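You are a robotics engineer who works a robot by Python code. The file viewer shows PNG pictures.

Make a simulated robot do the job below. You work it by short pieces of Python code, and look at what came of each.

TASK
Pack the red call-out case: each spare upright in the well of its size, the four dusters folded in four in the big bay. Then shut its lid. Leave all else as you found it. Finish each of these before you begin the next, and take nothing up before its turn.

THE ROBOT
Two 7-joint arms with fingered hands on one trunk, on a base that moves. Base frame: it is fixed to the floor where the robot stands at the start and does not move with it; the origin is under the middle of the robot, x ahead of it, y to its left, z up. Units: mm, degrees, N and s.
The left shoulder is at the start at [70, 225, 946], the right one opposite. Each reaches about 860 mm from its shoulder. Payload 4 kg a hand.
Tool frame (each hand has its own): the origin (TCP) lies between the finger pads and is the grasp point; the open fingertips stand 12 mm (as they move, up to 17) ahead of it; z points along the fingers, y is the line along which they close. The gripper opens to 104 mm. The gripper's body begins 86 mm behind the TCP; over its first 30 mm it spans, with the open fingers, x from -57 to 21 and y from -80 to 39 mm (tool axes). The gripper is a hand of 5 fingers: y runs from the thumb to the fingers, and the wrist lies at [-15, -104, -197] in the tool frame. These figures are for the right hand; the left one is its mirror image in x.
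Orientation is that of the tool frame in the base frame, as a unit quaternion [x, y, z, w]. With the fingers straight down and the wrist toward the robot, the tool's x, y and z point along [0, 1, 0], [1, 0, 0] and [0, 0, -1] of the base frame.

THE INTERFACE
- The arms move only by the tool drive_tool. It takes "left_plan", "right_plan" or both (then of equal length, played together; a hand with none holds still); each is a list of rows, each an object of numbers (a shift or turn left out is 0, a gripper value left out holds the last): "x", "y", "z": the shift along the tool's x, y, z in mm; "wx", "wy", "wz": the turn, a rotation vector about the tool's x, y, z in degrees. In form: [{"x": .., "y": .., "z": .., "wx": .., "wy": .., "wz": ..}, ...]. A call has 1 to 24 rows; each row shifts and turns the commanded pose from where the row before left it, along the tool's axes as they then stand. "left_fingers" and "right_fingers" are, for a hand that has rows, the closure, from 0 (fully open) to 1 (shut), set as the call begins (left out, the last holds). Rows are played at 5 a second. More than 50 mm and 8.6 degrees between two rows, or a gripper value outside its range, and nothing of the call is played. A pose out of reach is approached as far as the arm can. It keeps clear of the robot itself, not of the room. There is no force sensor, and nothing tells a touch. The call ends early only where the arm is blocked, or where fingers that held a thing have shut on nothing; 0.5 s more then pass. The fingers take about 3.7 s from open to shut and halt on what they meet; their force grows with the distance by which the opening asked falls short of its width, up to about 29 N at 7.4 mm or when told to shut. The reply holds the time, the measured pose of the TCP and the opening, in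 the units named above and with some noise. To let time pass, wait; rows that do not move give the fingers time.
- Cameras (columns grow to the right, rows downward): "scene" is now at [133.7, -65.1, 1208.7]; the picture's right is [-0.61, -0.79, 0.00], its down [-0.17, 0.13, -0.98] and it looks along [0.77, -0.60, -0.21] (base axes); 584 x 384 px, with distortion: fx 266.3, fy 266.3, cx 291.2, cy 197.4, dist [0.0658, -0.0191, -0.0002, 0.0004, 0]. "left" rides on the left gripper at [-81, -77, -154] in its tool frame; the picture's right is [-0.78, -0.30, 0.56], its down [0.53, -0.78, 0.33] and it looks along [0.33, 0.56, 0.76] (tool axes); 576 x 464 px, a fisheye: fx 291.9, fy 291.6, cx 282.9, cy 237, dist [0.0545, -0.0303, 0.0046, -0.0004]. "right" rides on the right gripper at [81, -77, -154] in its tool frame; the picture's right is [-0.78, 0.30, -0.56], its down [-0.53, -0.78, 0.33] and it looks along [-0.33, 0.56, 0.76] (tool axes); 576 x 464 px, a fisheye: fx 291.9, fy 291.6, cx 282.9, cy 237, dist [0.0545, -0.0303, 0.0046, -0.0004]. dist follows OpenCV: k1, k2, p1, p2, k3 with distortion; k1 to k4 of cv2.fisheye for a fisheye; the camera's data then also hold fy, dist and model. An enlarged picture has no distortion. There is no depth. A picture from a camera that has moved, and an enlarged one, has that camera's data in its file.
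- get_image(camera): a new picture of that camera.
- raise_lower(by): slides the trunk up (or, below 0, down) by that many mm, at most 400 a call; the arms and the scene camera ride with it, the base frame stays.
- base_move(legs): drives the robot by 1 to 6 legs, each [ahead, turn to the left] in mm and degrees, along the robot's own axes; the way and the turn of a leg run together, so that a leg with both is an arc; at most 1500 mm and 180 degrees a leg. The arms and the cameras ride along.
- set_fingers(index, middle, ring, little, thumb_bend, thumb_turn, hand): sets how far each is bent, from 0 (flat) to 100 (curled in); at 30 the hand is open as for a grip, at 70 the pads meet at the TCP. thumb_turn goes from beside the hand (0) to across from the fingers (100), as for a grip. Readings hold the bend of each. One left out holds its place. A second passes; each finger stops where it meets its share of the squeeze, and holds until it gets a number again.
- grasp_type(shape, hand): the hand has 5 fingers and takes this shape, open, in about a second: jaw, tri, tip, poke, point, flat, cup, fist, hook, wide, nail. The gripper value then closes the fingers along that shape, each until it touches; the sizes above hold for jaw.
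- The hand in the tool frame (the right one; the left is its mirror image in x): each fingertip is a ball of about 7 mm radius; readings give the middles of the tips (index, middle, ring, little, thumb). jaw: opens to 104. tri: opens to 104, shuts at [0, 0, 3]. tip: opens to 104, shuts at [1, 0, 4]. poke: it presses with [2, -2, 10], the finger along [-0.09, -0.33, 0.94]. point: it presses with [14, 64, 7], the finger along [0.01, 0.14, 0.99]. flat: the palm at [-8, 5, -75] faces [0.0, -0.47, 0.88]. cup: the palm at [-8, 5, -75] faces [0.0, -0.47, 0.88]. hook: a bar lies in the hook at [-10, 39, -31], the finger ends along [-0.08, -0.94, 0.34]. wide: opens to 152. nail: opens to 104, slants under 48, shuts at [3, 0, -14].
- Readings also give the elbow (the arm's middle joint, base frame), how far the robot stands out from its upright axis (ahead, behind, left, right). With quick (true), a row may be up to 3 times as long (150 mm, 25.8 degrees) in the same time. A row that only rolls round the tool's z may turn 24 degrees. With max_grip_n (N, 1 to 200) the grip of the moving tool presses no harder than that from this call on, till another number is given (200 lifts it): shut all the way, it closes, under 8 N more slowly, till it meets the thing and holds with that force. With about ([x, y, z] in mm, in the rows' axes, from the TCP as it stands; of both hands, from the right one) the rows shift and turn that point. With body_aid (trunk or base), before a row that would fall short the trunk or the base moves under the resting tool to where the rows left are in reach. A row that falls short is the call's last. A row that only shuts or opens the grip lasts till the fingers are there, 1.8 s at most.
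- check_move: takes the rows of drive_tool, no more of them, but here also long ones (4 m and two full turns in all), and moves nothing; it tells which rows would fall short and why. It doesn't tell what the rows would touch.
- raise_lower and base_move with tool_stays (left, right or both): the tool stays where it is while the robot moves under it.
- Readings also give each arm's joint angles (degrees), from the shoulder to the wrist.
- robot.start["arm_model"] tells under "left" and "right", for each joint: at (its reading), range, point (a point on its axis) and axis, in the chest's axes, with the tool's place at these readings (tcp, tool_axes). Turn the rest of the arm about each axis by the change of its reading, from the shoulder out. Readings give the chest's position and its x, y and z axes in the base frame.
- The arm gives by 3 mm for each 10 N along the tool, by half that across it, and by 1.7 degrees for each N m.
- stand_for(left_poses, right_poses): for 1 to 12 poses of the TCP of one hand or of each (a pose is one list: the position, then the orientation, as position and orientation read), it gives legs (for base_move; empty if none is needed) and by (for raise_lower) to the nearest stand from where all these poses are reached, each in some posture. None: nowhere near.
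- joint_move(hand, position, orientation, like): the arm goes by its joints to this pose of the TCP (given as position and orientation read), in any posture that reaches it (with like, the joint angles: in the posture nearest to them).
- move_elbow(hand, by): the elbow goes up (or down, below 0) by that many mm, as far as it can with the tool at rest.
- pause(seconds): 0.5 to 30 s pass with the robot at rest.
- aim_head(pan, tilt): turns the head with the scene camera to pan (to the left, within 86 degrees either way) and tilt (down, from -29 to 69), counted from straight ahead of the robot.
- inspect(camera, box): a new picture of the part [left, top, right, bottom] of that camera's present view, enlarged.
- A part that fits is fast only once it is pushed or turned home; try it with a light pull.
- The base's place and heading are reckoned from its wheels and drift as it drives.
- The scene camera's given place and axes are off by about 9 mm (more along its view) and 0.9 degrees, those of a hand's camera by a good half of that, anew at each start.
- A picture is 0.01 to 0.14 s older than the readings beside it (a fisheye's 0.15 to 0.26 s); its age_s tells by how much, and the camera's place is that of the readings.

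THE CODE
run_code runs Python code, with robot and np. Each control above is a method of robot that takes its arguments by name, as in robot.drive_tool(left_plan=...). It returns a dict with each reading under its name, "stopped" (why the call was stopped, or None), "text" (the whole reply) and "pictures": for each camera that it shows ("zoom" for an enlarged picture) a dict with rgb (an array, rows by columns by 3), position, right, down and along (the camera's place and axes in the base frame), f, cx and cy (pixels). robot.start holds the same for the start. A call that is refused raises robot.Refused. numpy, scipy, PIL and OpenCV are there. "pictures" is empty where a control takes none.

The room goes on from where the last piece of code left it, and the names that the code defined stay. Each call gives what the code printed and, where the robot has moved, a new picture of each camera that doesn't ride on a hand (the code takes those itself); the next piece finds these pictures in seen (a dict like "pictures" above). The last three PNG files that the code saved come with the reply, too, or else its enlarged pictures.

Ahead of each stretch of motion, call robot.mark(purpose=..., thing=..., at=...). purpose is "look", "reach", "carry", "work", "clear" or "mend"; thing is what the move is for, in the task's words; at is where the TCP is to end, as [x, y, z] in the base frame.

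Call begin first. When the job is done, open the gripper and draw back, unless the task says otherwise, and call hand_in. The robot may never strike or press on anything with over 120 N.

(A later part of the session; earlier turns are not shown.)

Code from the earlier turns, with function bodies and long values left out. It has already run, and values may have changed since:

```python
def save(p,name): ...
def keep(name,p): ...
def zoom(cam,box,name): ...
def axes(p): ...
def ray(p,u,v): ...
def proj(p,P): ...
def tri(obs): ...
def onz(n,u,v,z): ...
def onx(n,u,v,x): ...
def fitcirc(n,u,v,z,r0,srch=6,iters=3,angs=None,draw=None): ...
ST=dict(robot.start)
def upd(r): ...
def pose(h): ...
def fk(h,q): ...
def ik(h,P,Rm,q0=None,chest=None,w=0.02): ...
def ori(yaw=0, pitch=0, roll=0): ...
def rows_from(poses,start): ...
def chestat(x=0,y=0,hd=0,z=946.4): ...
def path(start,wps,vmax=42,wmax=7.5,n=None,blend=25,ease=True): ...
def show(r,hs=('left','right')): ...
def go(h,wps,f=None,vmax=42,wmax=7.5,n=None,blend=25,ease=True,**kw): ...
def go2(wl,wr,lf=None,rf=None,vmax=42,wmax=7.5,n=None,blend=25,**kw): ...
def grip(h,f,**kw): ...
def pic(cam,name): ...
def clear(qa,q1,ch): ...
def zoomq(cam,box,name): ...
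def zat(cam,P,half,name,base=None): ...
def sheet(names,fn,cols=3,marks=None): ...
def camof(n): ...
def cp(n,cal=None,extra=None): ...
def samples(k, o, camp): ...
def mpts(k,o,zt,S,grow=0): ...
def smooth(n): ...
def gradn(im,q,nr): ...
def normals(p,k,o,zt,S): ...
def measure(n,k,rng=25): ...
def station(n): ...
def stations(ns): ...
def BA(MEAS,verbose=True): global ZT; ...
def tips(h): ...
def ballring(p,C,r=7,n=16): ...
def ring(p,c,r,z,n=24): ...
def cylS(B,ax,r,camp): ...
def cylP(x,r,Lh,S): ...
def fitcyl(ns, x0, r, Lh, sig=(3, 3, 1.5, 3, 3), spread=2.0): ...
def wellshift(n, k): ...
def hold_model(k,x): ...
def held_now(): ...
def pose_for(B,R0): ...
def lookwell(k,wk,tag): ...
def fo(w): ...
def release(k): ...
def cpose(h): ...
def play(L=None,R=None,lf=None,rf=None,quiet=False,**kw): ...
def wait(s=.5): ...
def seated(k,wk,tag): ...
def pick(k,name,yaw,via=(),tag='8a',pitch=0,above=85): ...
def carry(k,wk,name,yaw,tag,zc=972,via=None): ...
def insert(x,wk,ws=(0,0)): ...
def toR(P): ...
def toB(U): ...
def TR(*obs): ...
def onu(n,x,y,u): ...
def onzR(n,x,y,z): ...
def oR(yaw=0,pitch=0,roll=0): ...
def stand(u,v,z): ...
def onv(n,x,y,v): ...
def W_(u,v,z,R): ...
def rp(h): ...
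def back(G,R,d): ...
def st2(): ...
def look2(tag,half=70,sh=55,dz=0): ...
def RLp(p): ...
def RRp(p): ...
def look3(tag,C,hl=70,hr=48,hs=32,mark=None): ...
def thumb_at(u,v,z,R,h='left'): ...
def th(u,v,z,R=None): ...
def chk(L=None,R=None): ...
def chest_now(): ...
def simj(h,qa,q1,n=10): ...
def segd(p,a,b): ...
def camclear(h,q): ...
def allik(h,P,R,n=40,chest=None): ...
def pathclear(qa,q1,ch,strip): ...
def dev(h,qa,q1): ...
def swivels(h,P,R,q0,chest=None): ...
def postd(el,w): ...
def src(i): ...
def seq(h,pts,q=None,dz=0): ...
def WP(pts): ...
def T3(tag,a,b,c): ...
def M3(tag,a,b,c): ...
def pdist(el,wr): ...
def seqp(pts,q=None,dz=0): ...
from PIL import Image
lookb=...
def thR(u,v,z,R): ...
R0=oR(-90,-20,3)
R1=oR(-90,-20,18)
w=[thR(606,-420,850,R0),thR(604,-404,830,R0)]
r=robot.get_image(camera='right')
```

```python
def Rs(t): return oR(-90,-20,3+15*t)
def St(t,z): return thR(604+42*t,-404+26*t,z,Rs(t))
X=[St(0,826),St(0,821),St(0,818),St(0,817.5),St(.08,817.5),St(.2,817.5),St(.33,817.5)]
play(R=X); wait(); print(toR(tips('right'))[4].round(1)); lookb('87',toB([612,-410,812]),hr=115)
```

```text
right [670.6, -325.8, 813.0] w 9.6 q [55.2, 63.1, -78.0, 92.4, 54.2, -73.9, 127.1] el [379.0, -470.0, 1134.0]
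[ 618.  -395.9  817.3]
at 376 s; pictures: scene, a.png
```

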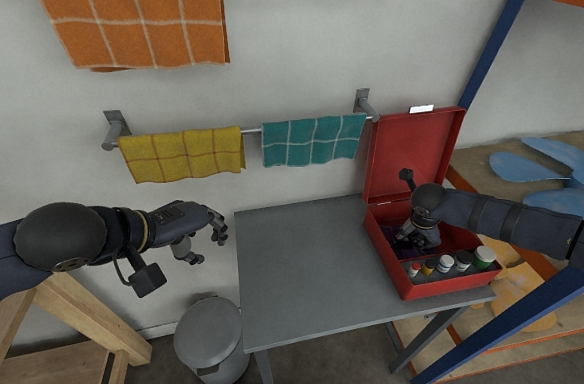

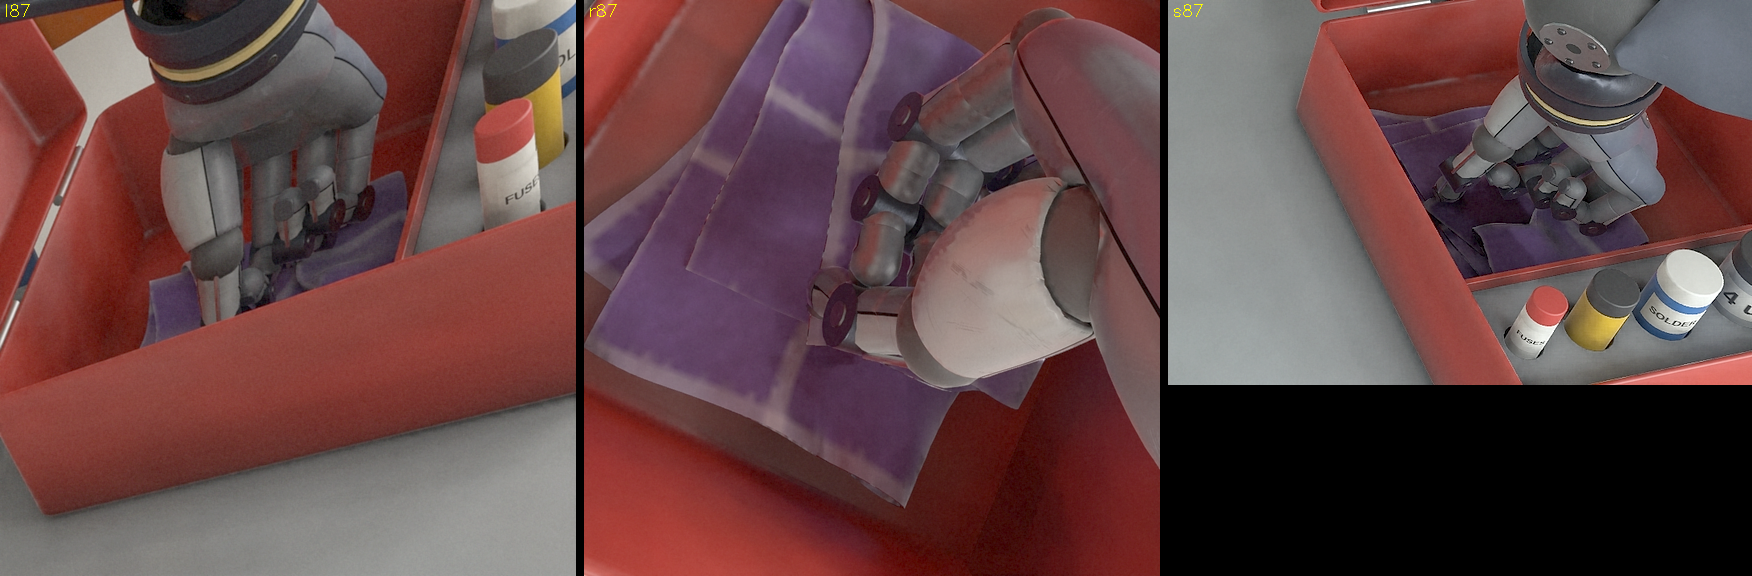

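```python
C=tips('right')[4]-[0,0,5]
zat('right',C,30,'ra');zat('scene',C,10,'sa')
mk={n:[ballring(cp(n),tips('right')[4])] for n in('ra','sa')}
sheet(['ra','sa'],'a.png',2,mk)
im=np.array(Image.open('a.png')).astype(float); Image.fromarray((255*(im/255)**.55).astype('uint8')).save('a.png')
print(M3('87',None,(223,344),(258,214)),M3('87',None,(103,269),(225,145)))
```

```text
([614.0, -380.0, 802.0], [2.7, 2.7]) ([660.0, -381.0, 807.0], [0.8, 0.8])
at 376 s; pictures: a.png
```

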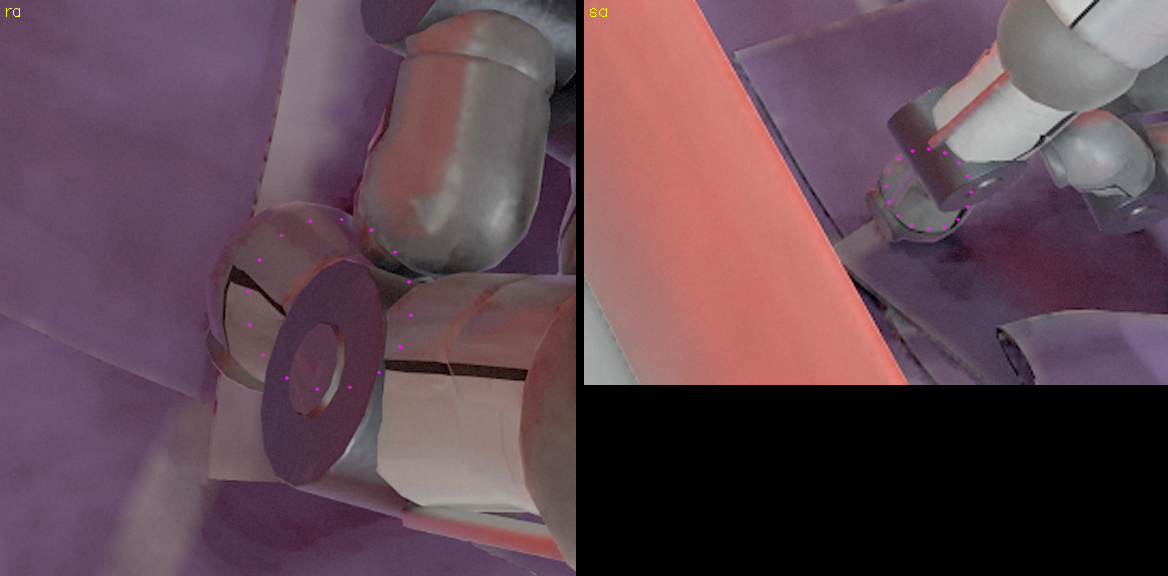

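```python
X=[St(.15,818.5),St(0.03,818),St(0.03,815.5),St(0.03,813.8),St(0.03,813.8),St(.12,813.8),St(.24,813.8),St(.36,813.8)]
play(R=X); wait(); print(toR(tips('right'))[4].round(1)); lookb('88',toB([612,-410,812]),hr=115)
```

```text
right [671.5, -324.3, 811.2] w 15.6 q [56.2, 62.6, -79.8, 92.2, 53.7, -73.6, 128.3] el [382.0, -468.0, 1135.0]
[ 619.2 -394.4  814.5]
at 379 s; pictures: scene, a.png
```

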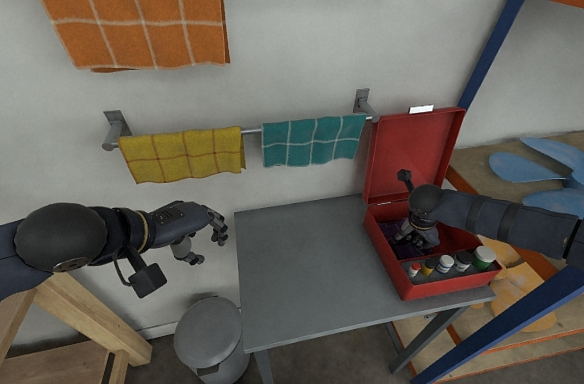

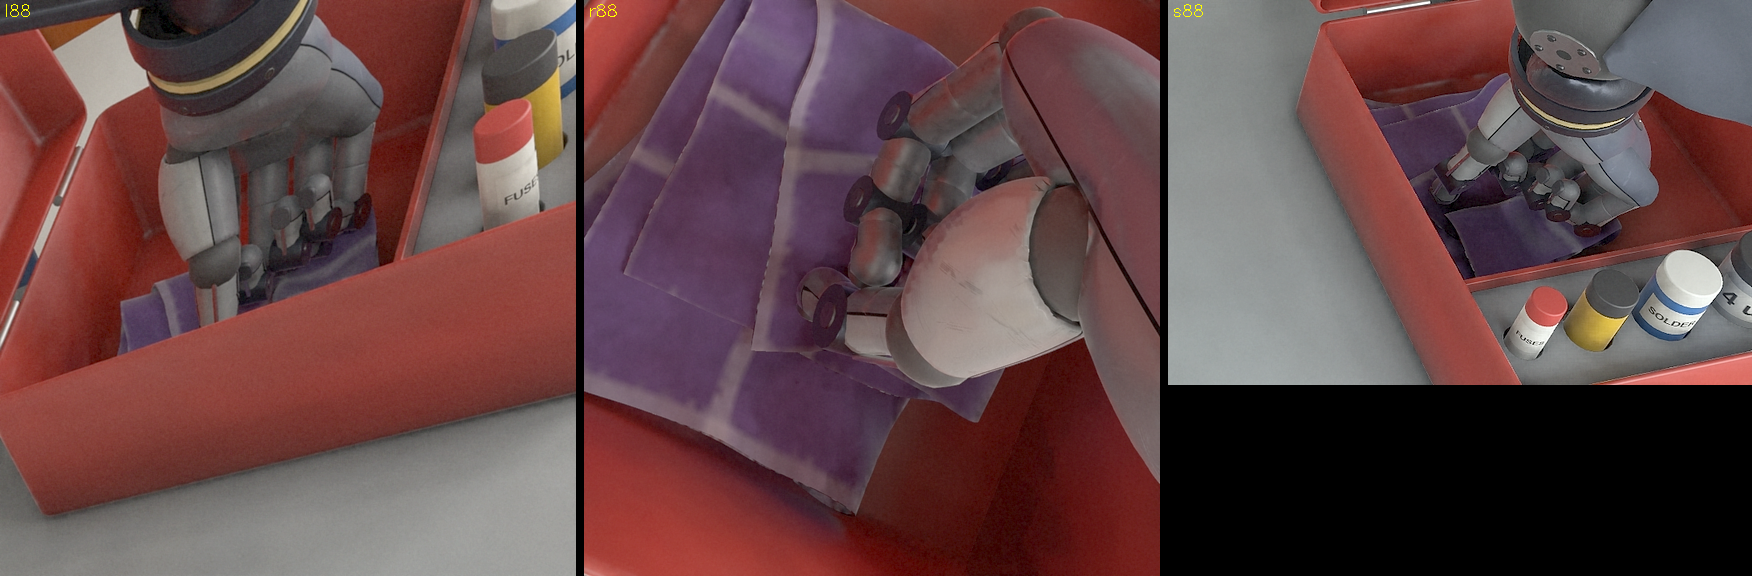

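```python
robot.mark(purpose='mend',thing='purple duster',at=toB([625,-468,820]).tolist())
w=WP([(620,-416,838,-90,-18,8),(624,-450,856,-90,-8,8),(625,-465,852,-90,-5,8)])
if chk(None,w):
    go('right',w[:1],n=3)
    go('right',w[1:],f=fo(32),n=9); wait(1); st2(); print(ST['right_shape'],ST['right_bend'])
    lookb('89',toB([625,-440,812]),hr=115)
```

```text
every row is in reach
right [671.8, -325.3, 837.0] w 18.7 q [58.3, 63.5, -78.8, 95.0, 53.8, -78.6, 128.4] el [382.0, -471.0, 1143.0]
right [683.9, -373.6, 851.2] w 31.5 q [60.1, 62.7, -80.5, 93.2, 44.3, -86.2, 129.5] el [388.0, -467.0, 1145.0]
left [ 549.5   69.6 1020.7] w 30.2 [[-8.5, 22.1, 3.7], [8.9, 22.1, 3.9], [-0.1, -23.2, 2.7]]
right [ 625.1 -465.3  851.3] w 31.5 [[9.3, 22.6, 3.7], [-9.4, 22.6, 4.2], [-0.3, -24.5, 2.7]]
tri [58.0, 57.0, 95.0, 96.0, 58.0, 100.0]
at 383 s; pictures: scene, a.png
```

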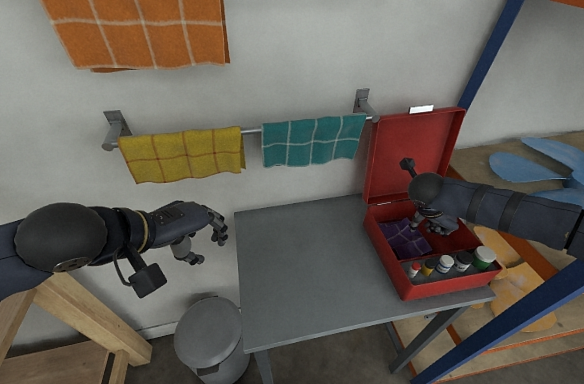

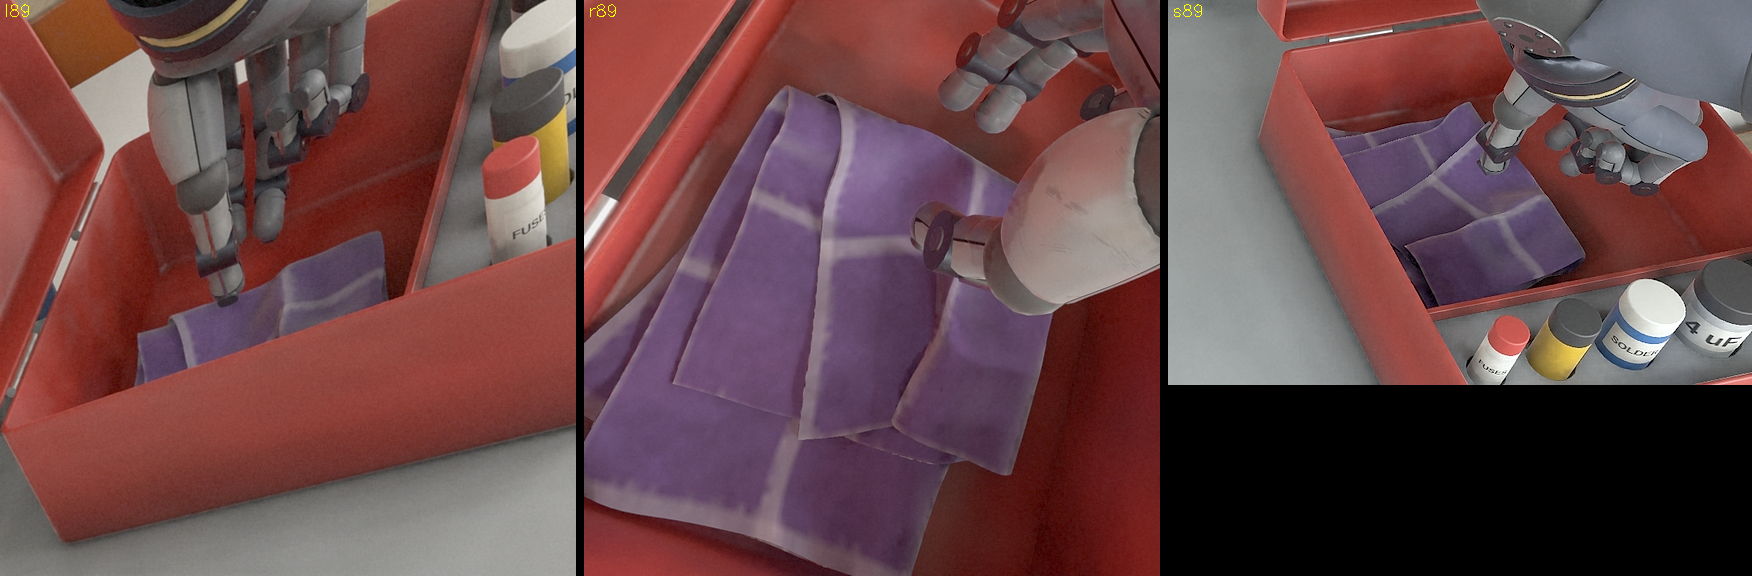

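```python
print(M3('89',(139,333),(203,87),(300,103)),M3('89',(175,316),(243,94),None),M3('89',(380,233),None,(416,257)))
for p in [(243,94),(300,117),(350,135),(395,160),(430,182)]: print(onzR('r89',*p,814).round())
```

```text
([687.0, -468.0, 822.0], [2.2, 1.9, 1.0]) ([672.0, -475.0, 819.0], [4.0, 4.0]) ([567.0, -470.0, 827.0], [0.2, 0.2])
[ 675. -474.  814.]
[ 651. -477.  814.]
[ 629. -480.  814.]
[ 608. -480.  814.]
[ 589. -478.  814.]
at 383 s; pictures: none, as the robot has not moved
```

```python
RP=oR(-90,-4,6)
go('right',[W_(622,-470,835,RP),W_(622,-470,818.5,RP)],n=6)
X=[W_(622,-470+15.5*min(i/6,1),818.5+1.5*min(i/6,1),RP) for i in range(1,9)]
play(R=X,rf=1,max_grip_n=8); st2()
go('right',WP([(621,-445,850,-90,-10,6),(612,-415,930,-90,-20,2),(600,-385,1035,-90,-26,0)]),vmax=26); wait(); st2()
look3('90',pose('right')[0]-[0,0,65],hl=55,hr=130,hs=50)
c_=[(560,-200,1030,-88,-28),(530,90,1000,-88,-35),(525,95,895,-88,-35),(525,40,890,-88,-35),(525,-70,826,-88,-35)]
seqp(c_); chk(WP([(520,200,1000,-60,25),(500,260,900,-70,40)]),WP(c_))
```

```text
right [681.6, -378.7, 818.6] w 31.7 q [57.4, 60.1, -81.5, 88.9, 42.5, -84.3, 129.4] el [393.0, -459.0, 1131.0]
right [679.5, -363.3, 821.2] w 0.0 q [59.3, 59.1, -83.5, 90.0, 43.5, -85.9, 131.1] el [400.0, -454.0, 1133.0]
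left [ 549.4   69.8 1020.7] w 30.2 [[-8.5, 22.1, 3.7], [8.9, 22.1, 3.9], [-0.1, -23.2, 2.7]]
right [ 622.3 -454.3  821.2] w 0.0 [[9.4, 4.1, 5.1], [-6.6, 5.3, 6.8], [0.1, -9.4, 5.7]]
right [647.9, -297.2, 1034.6] w 0.0 q [76.8, 66.2, -67.4, 100.9, 76.9, -107.0, 120.9] el [389.0, -478.0, 1198.0]
left [ 549.5   69.6 1020.7] w 30.2 [[-8.5, 22.1, 3.7], [8.9, 22.1, 3.9], [-0.1, -23.2, 2.7]]
right [ 600.1 -384.8 1034.3] w 0.0 [[10.2, 2.2, 4.6], [-6.3, 4.5, 6.5], [0.3, -12.1, 7.2]]
[ 560. -200. 1030.] q [  77.   48.  -69.  115.   83. -112.  152.] e 0.0 el [ 401. -466. 1180.] wr [ 545. -201. 1253.] post 133
[ 530.   90. 1000.] q [  67.    2.  -66.   97.   68. -115.  172.] e 5.3 el [ 479. -225. 1103.] wr [ 520.   60. 1220.] post 370
[525.  95. 895.] q [  59.    3.  -75.   94.   59. -105.  171.] e 0.0 el [ 456. -233. 1058.] wr [ 511.   67. 1116.] post 365
[525.  40. 890.] q [  57.   13.  -74.  102.   59. -105.  169.] e 0.0 el [ 448. -287. 1053.] wr [ 511.   12. 1111.] post 318
[525. -70. 826.] q [ 51.  31. -76. 109.  56. -95. 160.] e 0.0 el [ 400. -388. 1044.] wr [ 511.  -98. 1047.] post 210
right hand would fall short: row 5 (row 5: joint 3, 7 at its end (1 is at the shoulder); short by 43.0 mm and 1.0 degrees; another posture of the arm reaches the last pose; with body_aid the robot looks for a place from which the rows are in reach)
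at 391 s; pictures: scene, a.png
```

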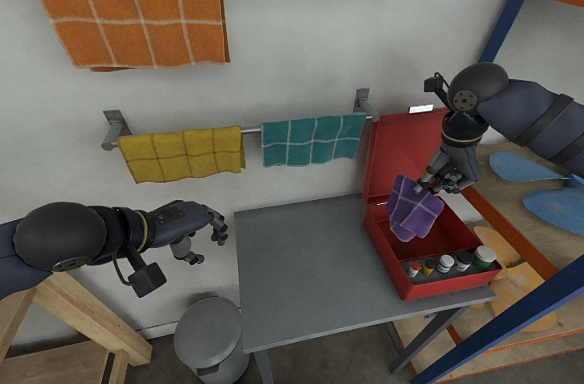

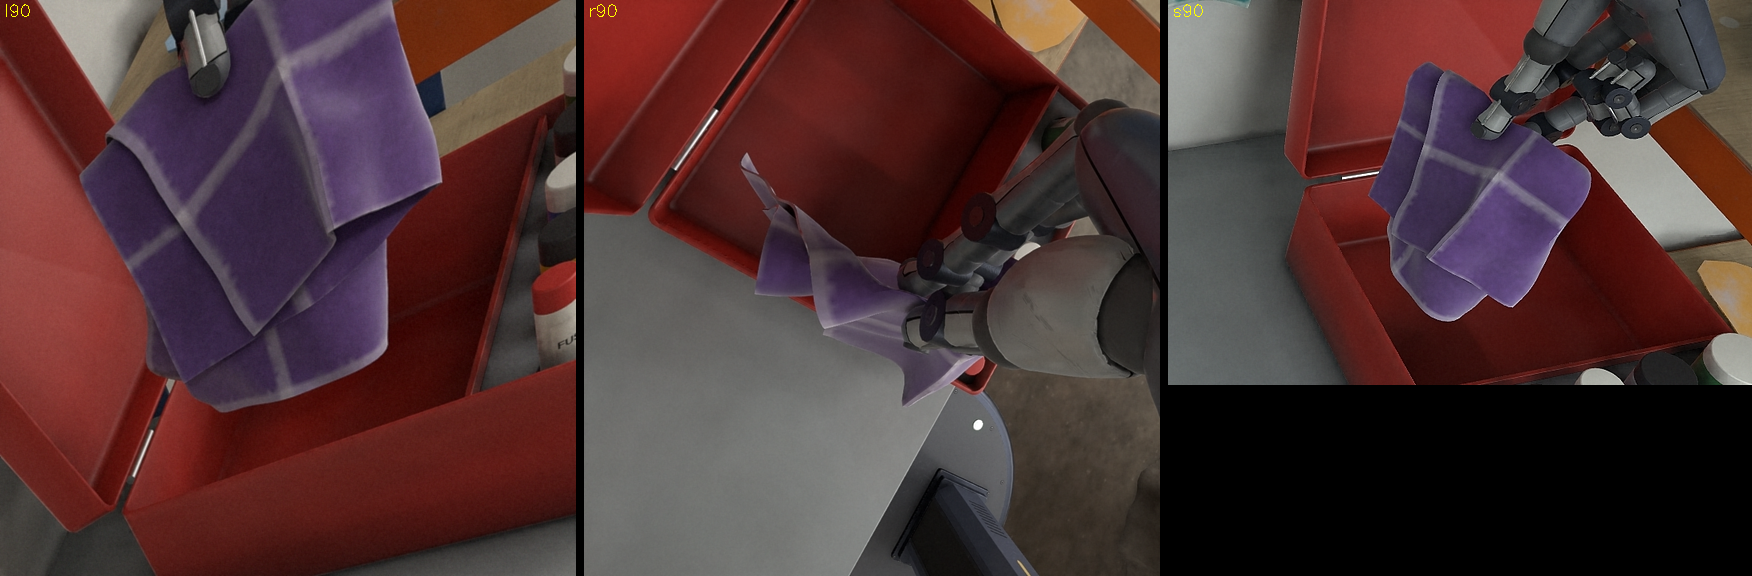

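```python
print(M3('90',(285,398),None,(252,300)),M3('90',(387,348),None,(312,298)))
cr=[(560,-200,1015,-78,-28),(532,40,975,-68,-35),(530,92,955,-66,-35),(528,88,897,-68,-35),(526,40,892,-72,-35),(525,-25,852,-78,-35),(525,-58,826,-82,-35)]
wl=WP([(520,200,1000,-60,25),(500,250,900,-70,45)])
seq('left',wl)
XL=path(pose('left'),wl,vmax=42,wmax=8); XR=path(pose('right'),WP(cr[:4]),vmax=36)
print(len(XL),len(XR))
if chk(wl,WP(cr)):
    play(L=XL,R=XR,lf=fo(66))
    go('right',WP(cr[4:]),vmax=18); wait(); st2()
    look3('91',toB([525,0,800]),hl=70,hr=150,hs=50)
```

```text
([602.0, -371.0, 884.0], [11.2, 11.2]) ([580.0, -412.0, 875.0], [6.6, 6.6])
[ 520.  200. 1000.] q [ 52.  87. -70. 127. 123. -23. -53.] e 0.1 el [ 205.  546. 1208.] wr [ 444.  361. 1135.]
[500. 250. 900.] q [  -7.   71.  -24.  100.  164.  -52. -117.] e 0.0 el [ 175.  527. 1109.] wr [441. 456. 966.]
8 17
every row is in reach
left [460.4, 317.7, 900.0] w 66.6 q [-12.0, 65.8, -14.7, 99.3, 155.7, -54.1, -110.2] el [88.0, 534.0, 1085.0]
right [510.1, 161.2, 897.6] w 0.0 q [70.6, 6.6, -87.1, 93.0, 70.4, -93.3, 153.5] el [513.0, -181.0, 1118.0]
right [526.8, 16.0, 826.3] w 0.0 q [62.0, 30.6, -89.3, 107.0, 62.5, -86.2, 159.5] el [480.0, -320.0, 1088.0]
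left [500.1 250.2 899.9] w 66.6 [[-9.2, 39.3, 3.7], [9.3, 40.2, 3.5], [0.2, -42.6, 2.6]]
right [524.  -57.5 826.9] w 0.0 [[10.2, 2.2, 4.6], [-6.3, 4.5, 6.5], [0.3, -12.1, 7.2]]
at 399 s; pictures: scene, a.png
```

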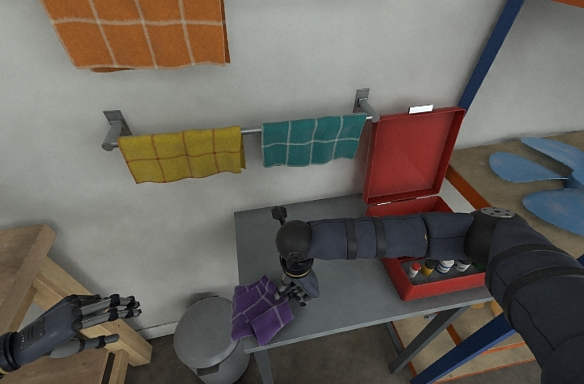

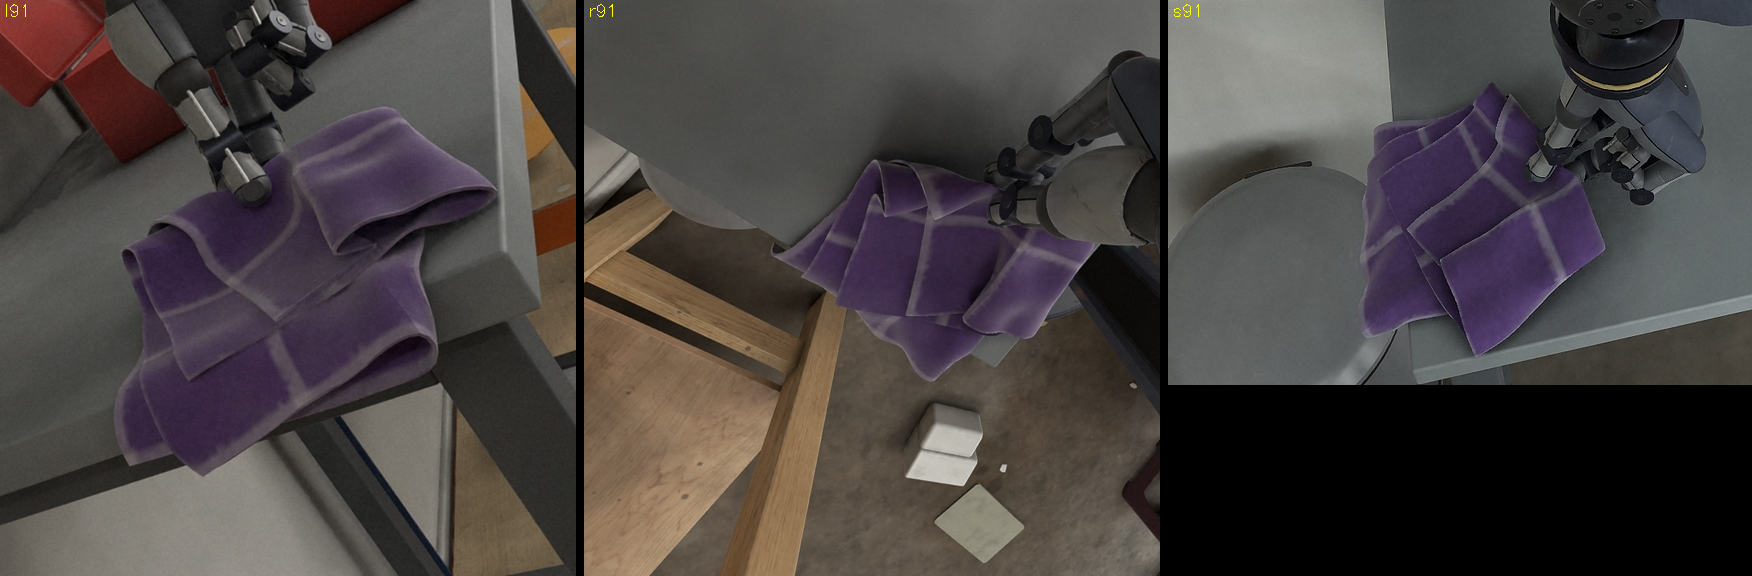

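```python
print('c1 corner',M3('91',(432,345),(346,380),(198,335)))
print('inner corner',M3('91',(203,475),(218,276),None),'outer',M3('91',(129,464),(189,253),None))
print('mid',M3('91',(303,403),None,(197,252)))
print('short corners',M3('91',(190,379),(254,305),(213,181)),M3('91',(277,319),(325,315),(241,231)),M3('91',(494,190),(452,337),(310,355)))
RH=oR(-90,76,0); tt=np.array([0,-41.5,3.]); U=545
sc=[th(U,110,752),th(U,50,742),th(U,61,779),W_(U,57,805,RH)]
lift=WP([(U,75,860,-90,55),(U,110,1000,-88,15),(U,100,955,-85,0),(U,55,955,-85,-5),(U,-60,885,-85,-20),(U,-137,824,-85,-35)])
chk(sc+lift); seq('left',sc+lift)
```

```text
c1 corner ([461.0, 70.0, 791.0], [2.0, 3.9, 2.9])
inner corner ([560.0, 68.0, 770.0], [4.4, 4.4]) outer ([586.0, 60.0, 780.0], [1.2, 1.2])
mid ([509.0, 65.0, 784.0], [1.7, 1.7])
short corners ([545.0, 53.0, 802.0], [0.8, 1.7, 1.1]) ([510.0, 38.0, 804.0], [0.7, 1.3, 0.7]) ([434.0, 7.0, 805.0], [0.6, 1.8, 1.9])
left hand would fall short: row 9, 10 (row 9: the arm would meet the other arm; short by 58.0 mm and 6.0 degrees; the last pose is in reach with the trunk moved by -300.0 mm; with body_aid the robot looks for a place from which the rows are in reach)
[545. 103. 793.] q [  27.   17.  -33.   28.  145. -105. -127.] e 0.1 el [332. 303. 950.] wr [560. 320. 740.]
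[545.  43. 783.] q [  27.   11.  -34.   27.  143. -101. -130.] e 0.0 el [336. 271. 944.] wr [560. 260. 729.]
[545.  54. 820.] q [  21.   18.  -32.   46.  145.  -93. -122.] e 0.0 el [303. 308. 937.] wr [560. 271. 766.]
[545.  57. 805.] q [  23.   16.  -33.   39.  145.  -96. -124.] e 0.0 el [313. 299. 939.] wr [560. 274. 751.]
[545.  75. 860.] q [  18.   34.  -34.   78.  135.  -70. -103.] e 0.0 el [274. 391. 964.] wr [560. 296. 888.]
[ 545.  110. 1000.] q [ 41.  48. -37. 112.  99. -72. -43.] e 0.0 el [ 333.  455. 1062.] wr [ 555.  262. 1163.]
[545. 100. 955.] q [ 45.  43. -47. 113.  83. -77. -31.] e 0.0 el [ 360.  432. 1059.] wr [ 551.  205. 1152.]
[545.  55. 955.] q [ 50.  34. -52. 111.  75. -82. -22.] e 0.0 el [ 396.  390. 1056.] wr [ 552.  143. 1161.]
[545. -60. 885.] q [ 55.  10. -69.  92.  59. -87. -13.] e 0.0 el [ 445.  255. 1045.] wr [ 557.  -28. 1106.]
[ 545. -137.  824.] q [ 57. -13. -78.  60.  53. -88. -15.] e 0.0 el [ 440.  122. 1059.] wr [ 562. -163. 1045.]
at 399 s; pictures: scene
```

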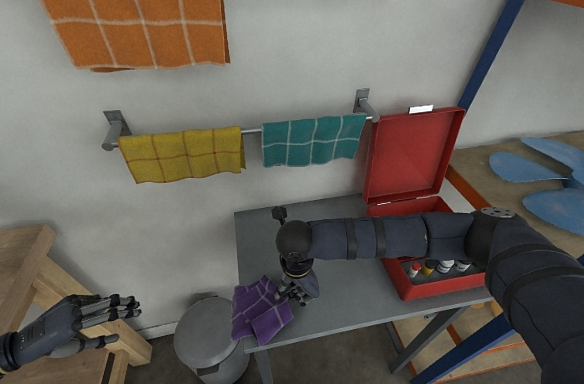

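```python
U=515
Y=WP([(525,-60,827,-82,-34),(525,-63,827,-82,-32),(525,-67,828,-82,-30),(526,-73,832,-81,-28),(528,-82,845,-79,-26)])
XR=Y+path(Y[-1],WP([(540,-150,920,-40,-20),(548,-300,965,45,5,5)]),vmax=40,wmax=8.2)
XL=path(pose('left'),[W_(510,160,830,oR(-85,66)),th(U,100,750),th(U,85,746)],vmax=25,n=len(XR))
robot.mark(purpose='mend',thing='purple duster',at=toB([U,56,805]).tolist())
print(len(XR))
if chk(XL[::2],XR[::2]):
    play(L=XL,R=XR,rf=fo(32)); wait(); st2(); print(toR(tips('left')).round())
    look3('92',toB([515,55,780]),hl=80,hr=60,hs=36)
    for v in (44,50): print(v)
```

```text
22
every row is in reach
left [499.4, 148.7, 787.3] w 66.6 q [18.3, 16.8, -26.6, 41.0, 139.5, -99.6, -124.7] el [243.0, 341.0, 930.0]
right [583.4, -221.6, 964.9] w 33.3 q [81.4, 84.9, -95.4, 117.9, 100.1, -38.3, -18.7] el [295.0, -524.0, 1217.0]
left [515.3  78.  787.2] w 66.6 [[-9.2, 39.3, 3.7], [9.3, 40.2, 3.5], [0.2, -42.6, 2.6]]
right [ 546.9 -300.6  964.6] w 33.3 [[7.8, 22.6, 3.9], [-9.2, 23.8, 4.3], [0.2, -24.2, 3.5]]
[[506.  65. 824.]
 [525.  65. 825.]
 [540. 133. 794.]
 [552. 140. 795.]
 [515.  86. 745.]]
44
50
at 404 s; pictures: scene, a.png
```

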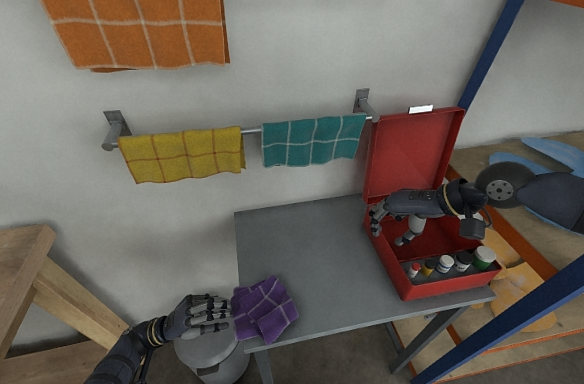

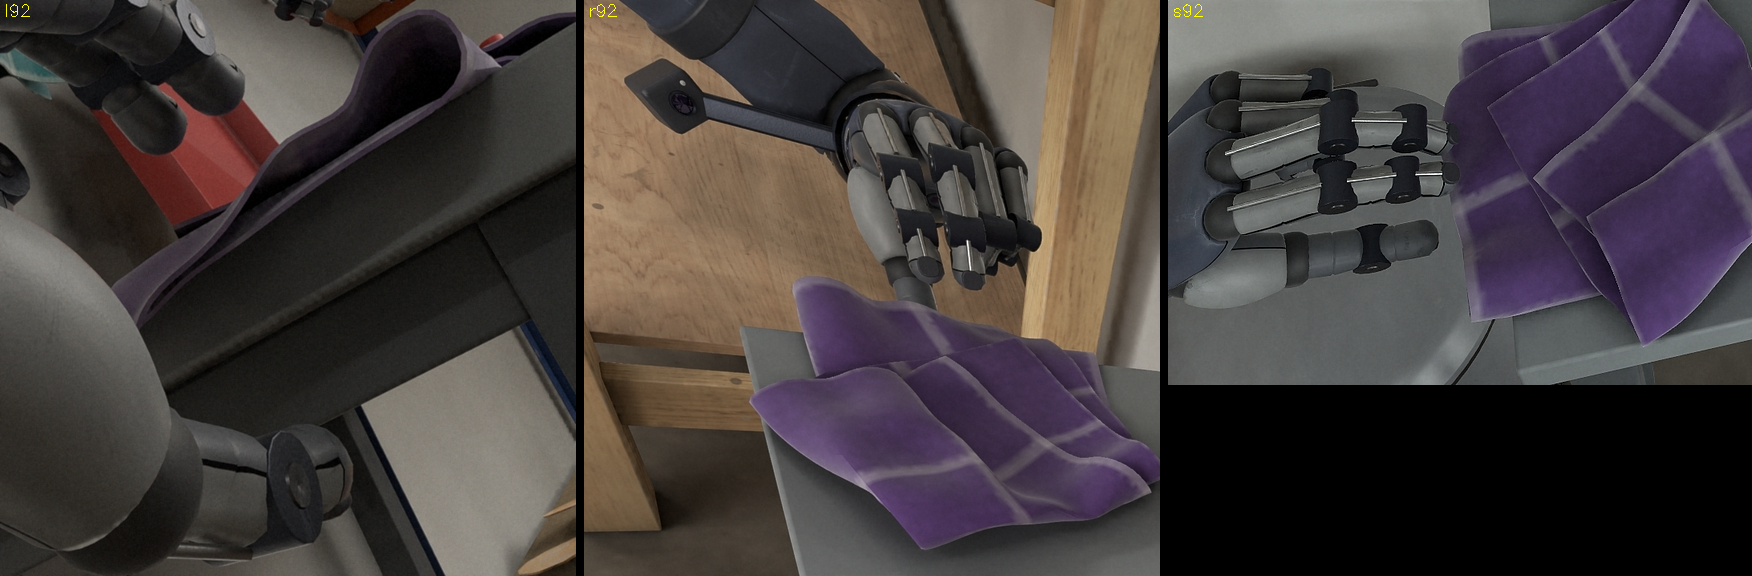

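```python
print(M3('92',None,(342,308),(290,210)),M3('92',(450,20),(222,281),(305,320)))
X=[th(U,76,750),th(U,64,758),th(U,56,768),th(U,54,777),th(U,53,781)]
play(L=X); p=rp('left'); print(p)
X=[W_(U,p[1]+(53.5-p[1])*min(i/8,1),p[2]+(807-p[2])*min(max(i-3,0)/8,1),RH) for i in range(1,14)]
play(L=X,lf=1,max_grip_n=9); wait(); st2(); print(toR(tips('left')).round(1))
look3('93',toB([515,55,800]),hl=80,hr=45,hs=28)
```

```text
([504.0, 62.0, 800.0], [2.1, 2.1]) ([456.0, 57.0, 810.0], [1.6, 4.1, 2.5])
left [502.9, 117.4, 821.4] w 66.6 q [14.2, 18.4, -27.9, 56.0, 141.7, -90.0, -119.4] el [220.0, 346.0, 924.0]
[514.3  46.3 821.4]
left [502.4, 124.0, 806.8] w 0.0 q [15.7, 17.3, -27.8, 50.1, 141.2, -93.4, -121.8] el [229.0, 342.0, 925.0]
left [514.7  52.9 806.8] w 0.0 [[-9.5, 0.8, 3.8], [10.0, 3.4, 6.2], [0.4, -11.1, 4.6]]
right [ 546.7 -300.5  964.6] w 33.3 [[7.8, 22.6, 3.9], [-9.2, 23.8, 4.3], [0.2, -24.2, 3.5]]
[[505.2  49.  806.7]
 [524.7  46.1 808.6]
 [539.8 115.  815.4]
 [552.1 121.5 816.5]
 [515.1  51.1 794.9]]
at 409 s; pictures: scene, a.png
```

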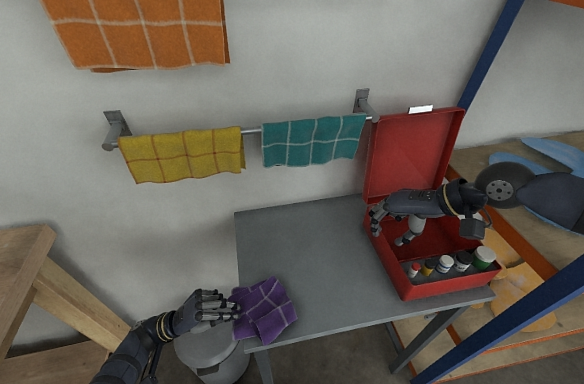

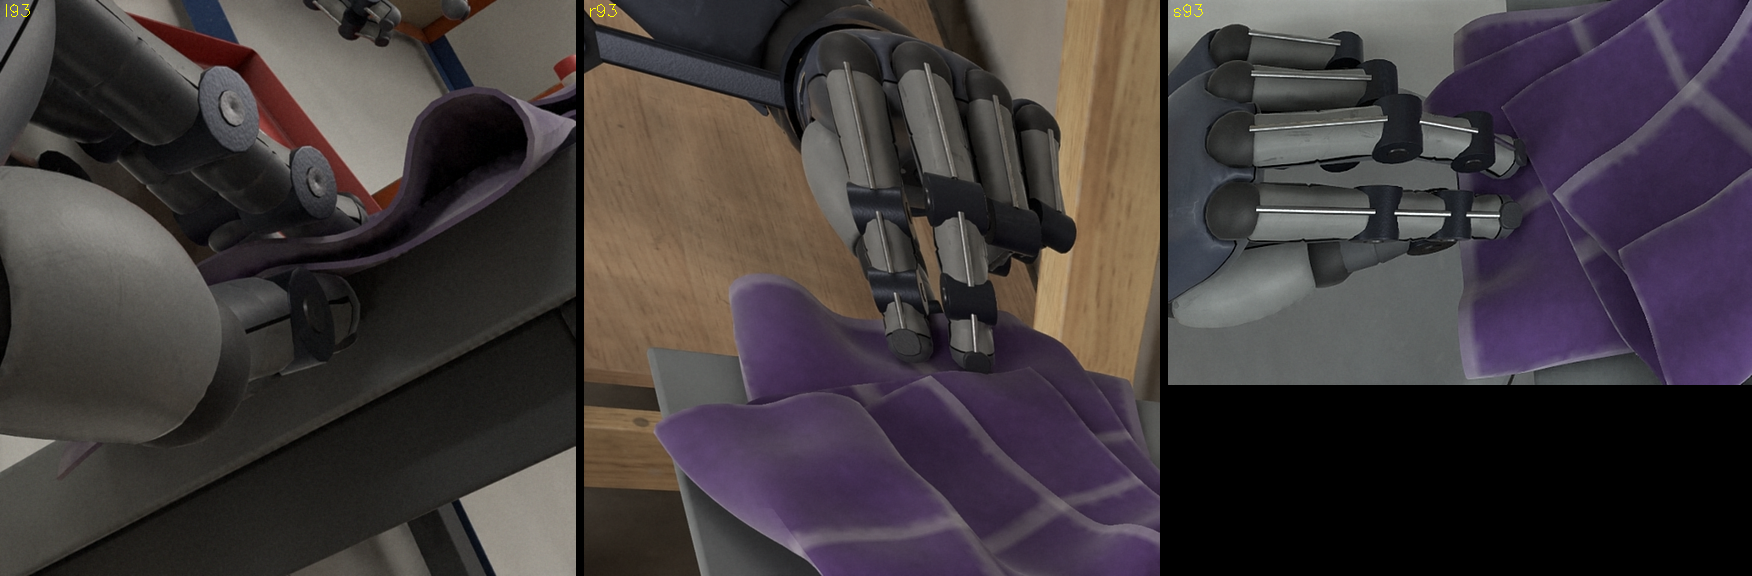

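```python
up=WP([(U,56,850,-90,60),(U+5,50,950,-89,22),(U+15,60,1050,-88,-5),(540,105,1045,-88,-8)])
dn=WP([(540,100,975,-88,-8),(540,55,968,-88,-10),(540,-5,938,-88,-16),(540,-65,892,-88,-24),(540,-112,848,-88,-30),(540,-140,826,-88,-35)])
if chk(up+dn):
    go('left',up,vmax=26); wait(0.8); st2()
    look3('94',pose('left')[0]-[0,0,115],hl=170,hr=110,hs=65)
```

```text
every row is in reach
left [520.3, 179.3, 1045.1] w 0.0 q [65.5, 42.4, -53.9, 113.9, 91.5, -87.4, -22.2] el [344.0, 480.0, 1132.0]
left [ 540.4  104.9 1044.9] w 0.0 [[-9.5, 0.8, 3.8], [9.6, 2.5, 5.2], [0.4, -11.1, 4.6]]
right [ 546.9 -300.5  964.5] w 33.3 [[7.8, 22.6, 3.9], [-9.2, 23.8, 4.3], [0.2, -24.2, 3.5]]
at 415 s; pictures: scene, a.png
```

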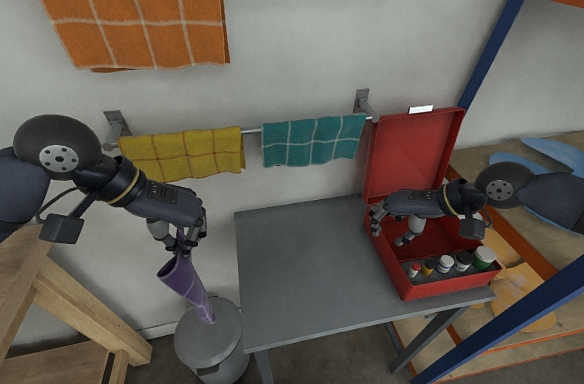

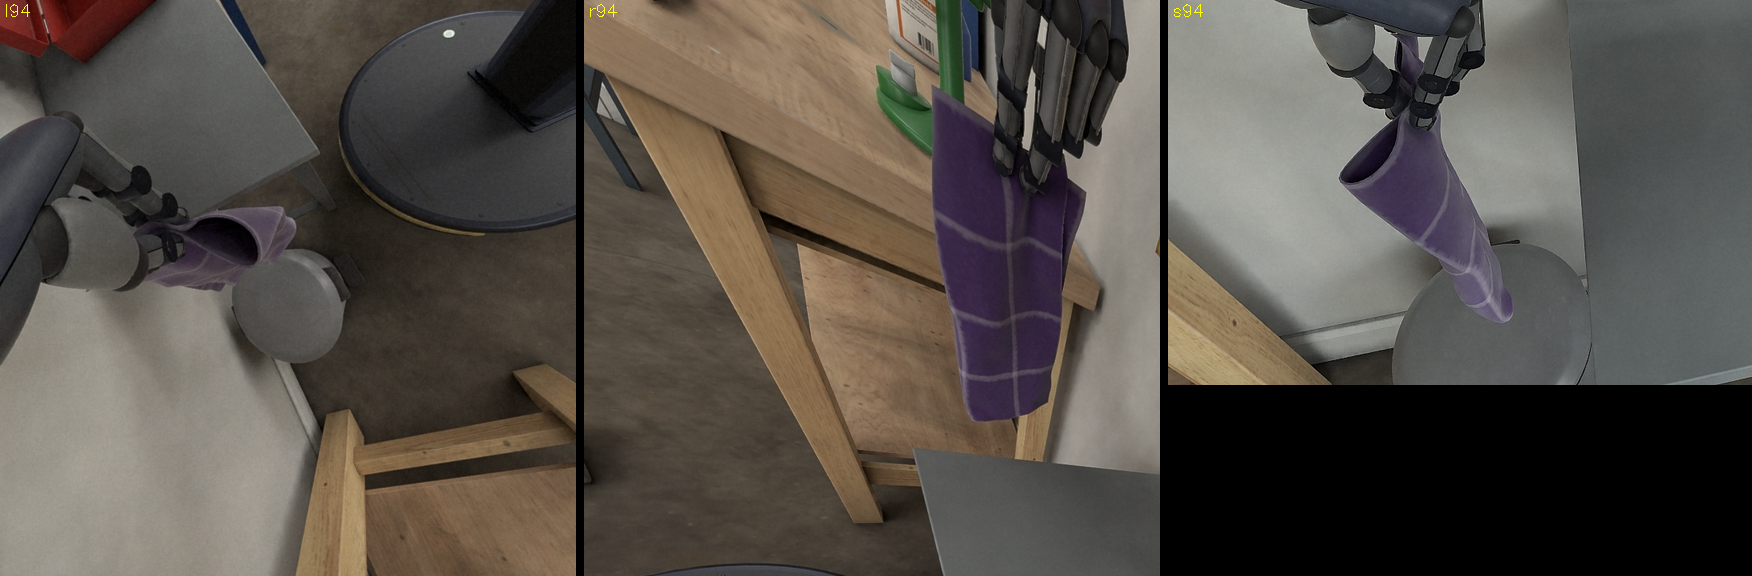

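```python
C=toB([540,100,830])
zat('left',C,70,'la');zat('right',C,45,'ra');zat('scene',C,28,'sa');sheet(['la','ra','sa'],'a.png',3)
print(M3('94',(296,236),(388,419),(336,320)))
```

```text
([508.0, 115.0, 790.0], [5.3, 1.9, 6.5])
at 415 s; pictures: a.png
```

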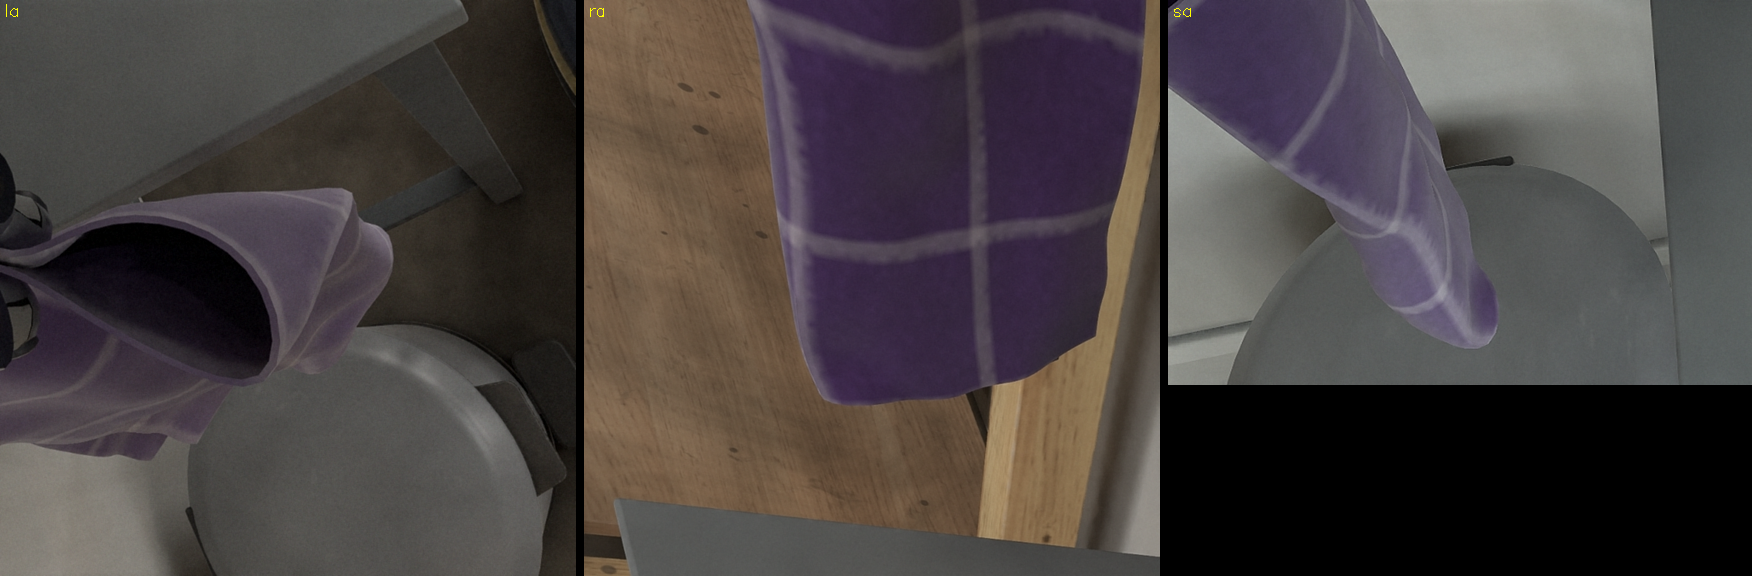

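```python
print(onv('ra',240,403,95).round(),onv('ra',408,385,95).round(),onv('ra',513,335,125).round())
Lh=1045-onv('ra',330,398,95)[2]; print(Lh)
zt=798+Lh
a=WP([(540,20,zt+22,-88,-6),(540,-185,zt+18,-88,0),(540,-190,zt-6,-88,4),(540,-110,zt-14,-89,8),(540,-20,zt-60,-90,18),(540,60,zt-100,-90,26),(540,105,915,-90,32)])
b=WP([(540,70,912,-90,18),(540,20,890,-90,-5),(540,-15,855,-90,-22),(540,-29,830,-90,-33)])
seq('left',a+b); print(chk(a+b))
```

```text
[502.  95. 804.] [558.  95. 825.] [605. 125. 836.]
232.20000000000005
[ 540.   20. 1052.] q [ 69.  30. -58. 110.  86. -86. -14.] e 0.0 el [ 450.  366. 1129.] wr [ 552.  104. 1259.]
[ 540. -185. 1048.] q [ 72.   0. -66.  89.  74. -76.  -7.] e 0.0 el [ 488.  202. 1132.] wr [ 551.  -80. 1245.]
[ 540. -190. 1024.] q [ 68.   2. -66.  91.  72. -71.  -8.] e 0.0 el [ 480.  212. 1108.] wr [ 551.  -72. 1214.]
[ 540. -110. 1016.] q [ 62.  17. -62. 103.  77. -69. -14.] e 0.0 el [ 459.  294. 1083.] wr [ 553.   21. 1197.]
[540. -20. 970.] q [ 47.  34. -54. 109.  88. -61. -34.] e 0.0 el [ 386.  387. 1040.] wr [ 555.  140. 1125.]
[540.  60. 930.] q [ 32.  43. -43. 106. 103. -59. -59.] e 0.0 el [ 315.  434. 1023.] wr [ 555.  240. 1062.]
[540. 105. 915.] q [ 24.  46. -35. 101. 114. -62. -73.] e 0.0 el [ 283.  447. 1017.] wr [ 555.  298. 1027.]
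[540.  70. 912.] q [ 33.  43. -43. 106.  95. -63. -53.] e 0.0 el [ 321.  430. 1023.] wr [ 555.  230. 1067.]
[540.  20. 890.] q [ 45.  29. -57. 105.  70. -77. -29.] e 0.0 el [ 391.  361. 1025.] wr [ 555.  107. 1096.]
[540. -15. 855.] q [ 51.  15. -68.  95.  59. -87. -21.] e 0.0 el [ 428.  287. 1030.] wr [ 555.    8. 1077.]
[540. -29. 830.] q [ 53.   7. -74.  85.  54. -92. -19.] e 0.0 el [ 439.  239. 1034.] wr [ 555.  -49. 1052.]
every row is in reach
True
at 415 s; pictures: scene
```

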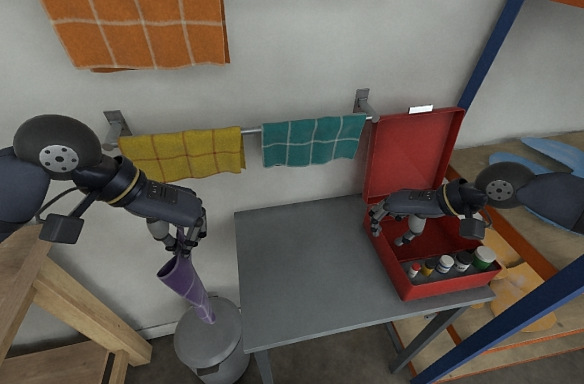

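```python
a=WP([(540,30,1056,-88,-6),(540,-150,1054,-88,0),(540,-160,1030,-88,4),(540,-100,1003,-89,9),(540,-20,968,-90,18),(540,55,932,-90,26),(540,100,915,-90,32)])
if chk(a):
    go('left',a,vmax=26); wait(0.5); st2()
    look3('95',toB([540,20,820]),hl=130,hr=70,hs=52)
```

```text
every row is in reach
left [520.5, 174.2, 915.0] w 0.0 q [26.3, 47.8, -39.2, 100.9, 117.0, -59.3, -74.3] el [222.0, 489.0, 1026.0]
left [539.9  99.6 915.2] w 0.0 [[-9.5, 0.8, 3.8], [9.6, 2.5, 5.2], [0.4, -11.1, 4.6]]
right [ 546.9 -300.4  964.5] w 33.3 [[7.8, 22.6, 3.9], [-9.2, 23.8, 4.3], [0.2, -24.2, 3.5]]
at 420 s; pictures: scene, a.png
```

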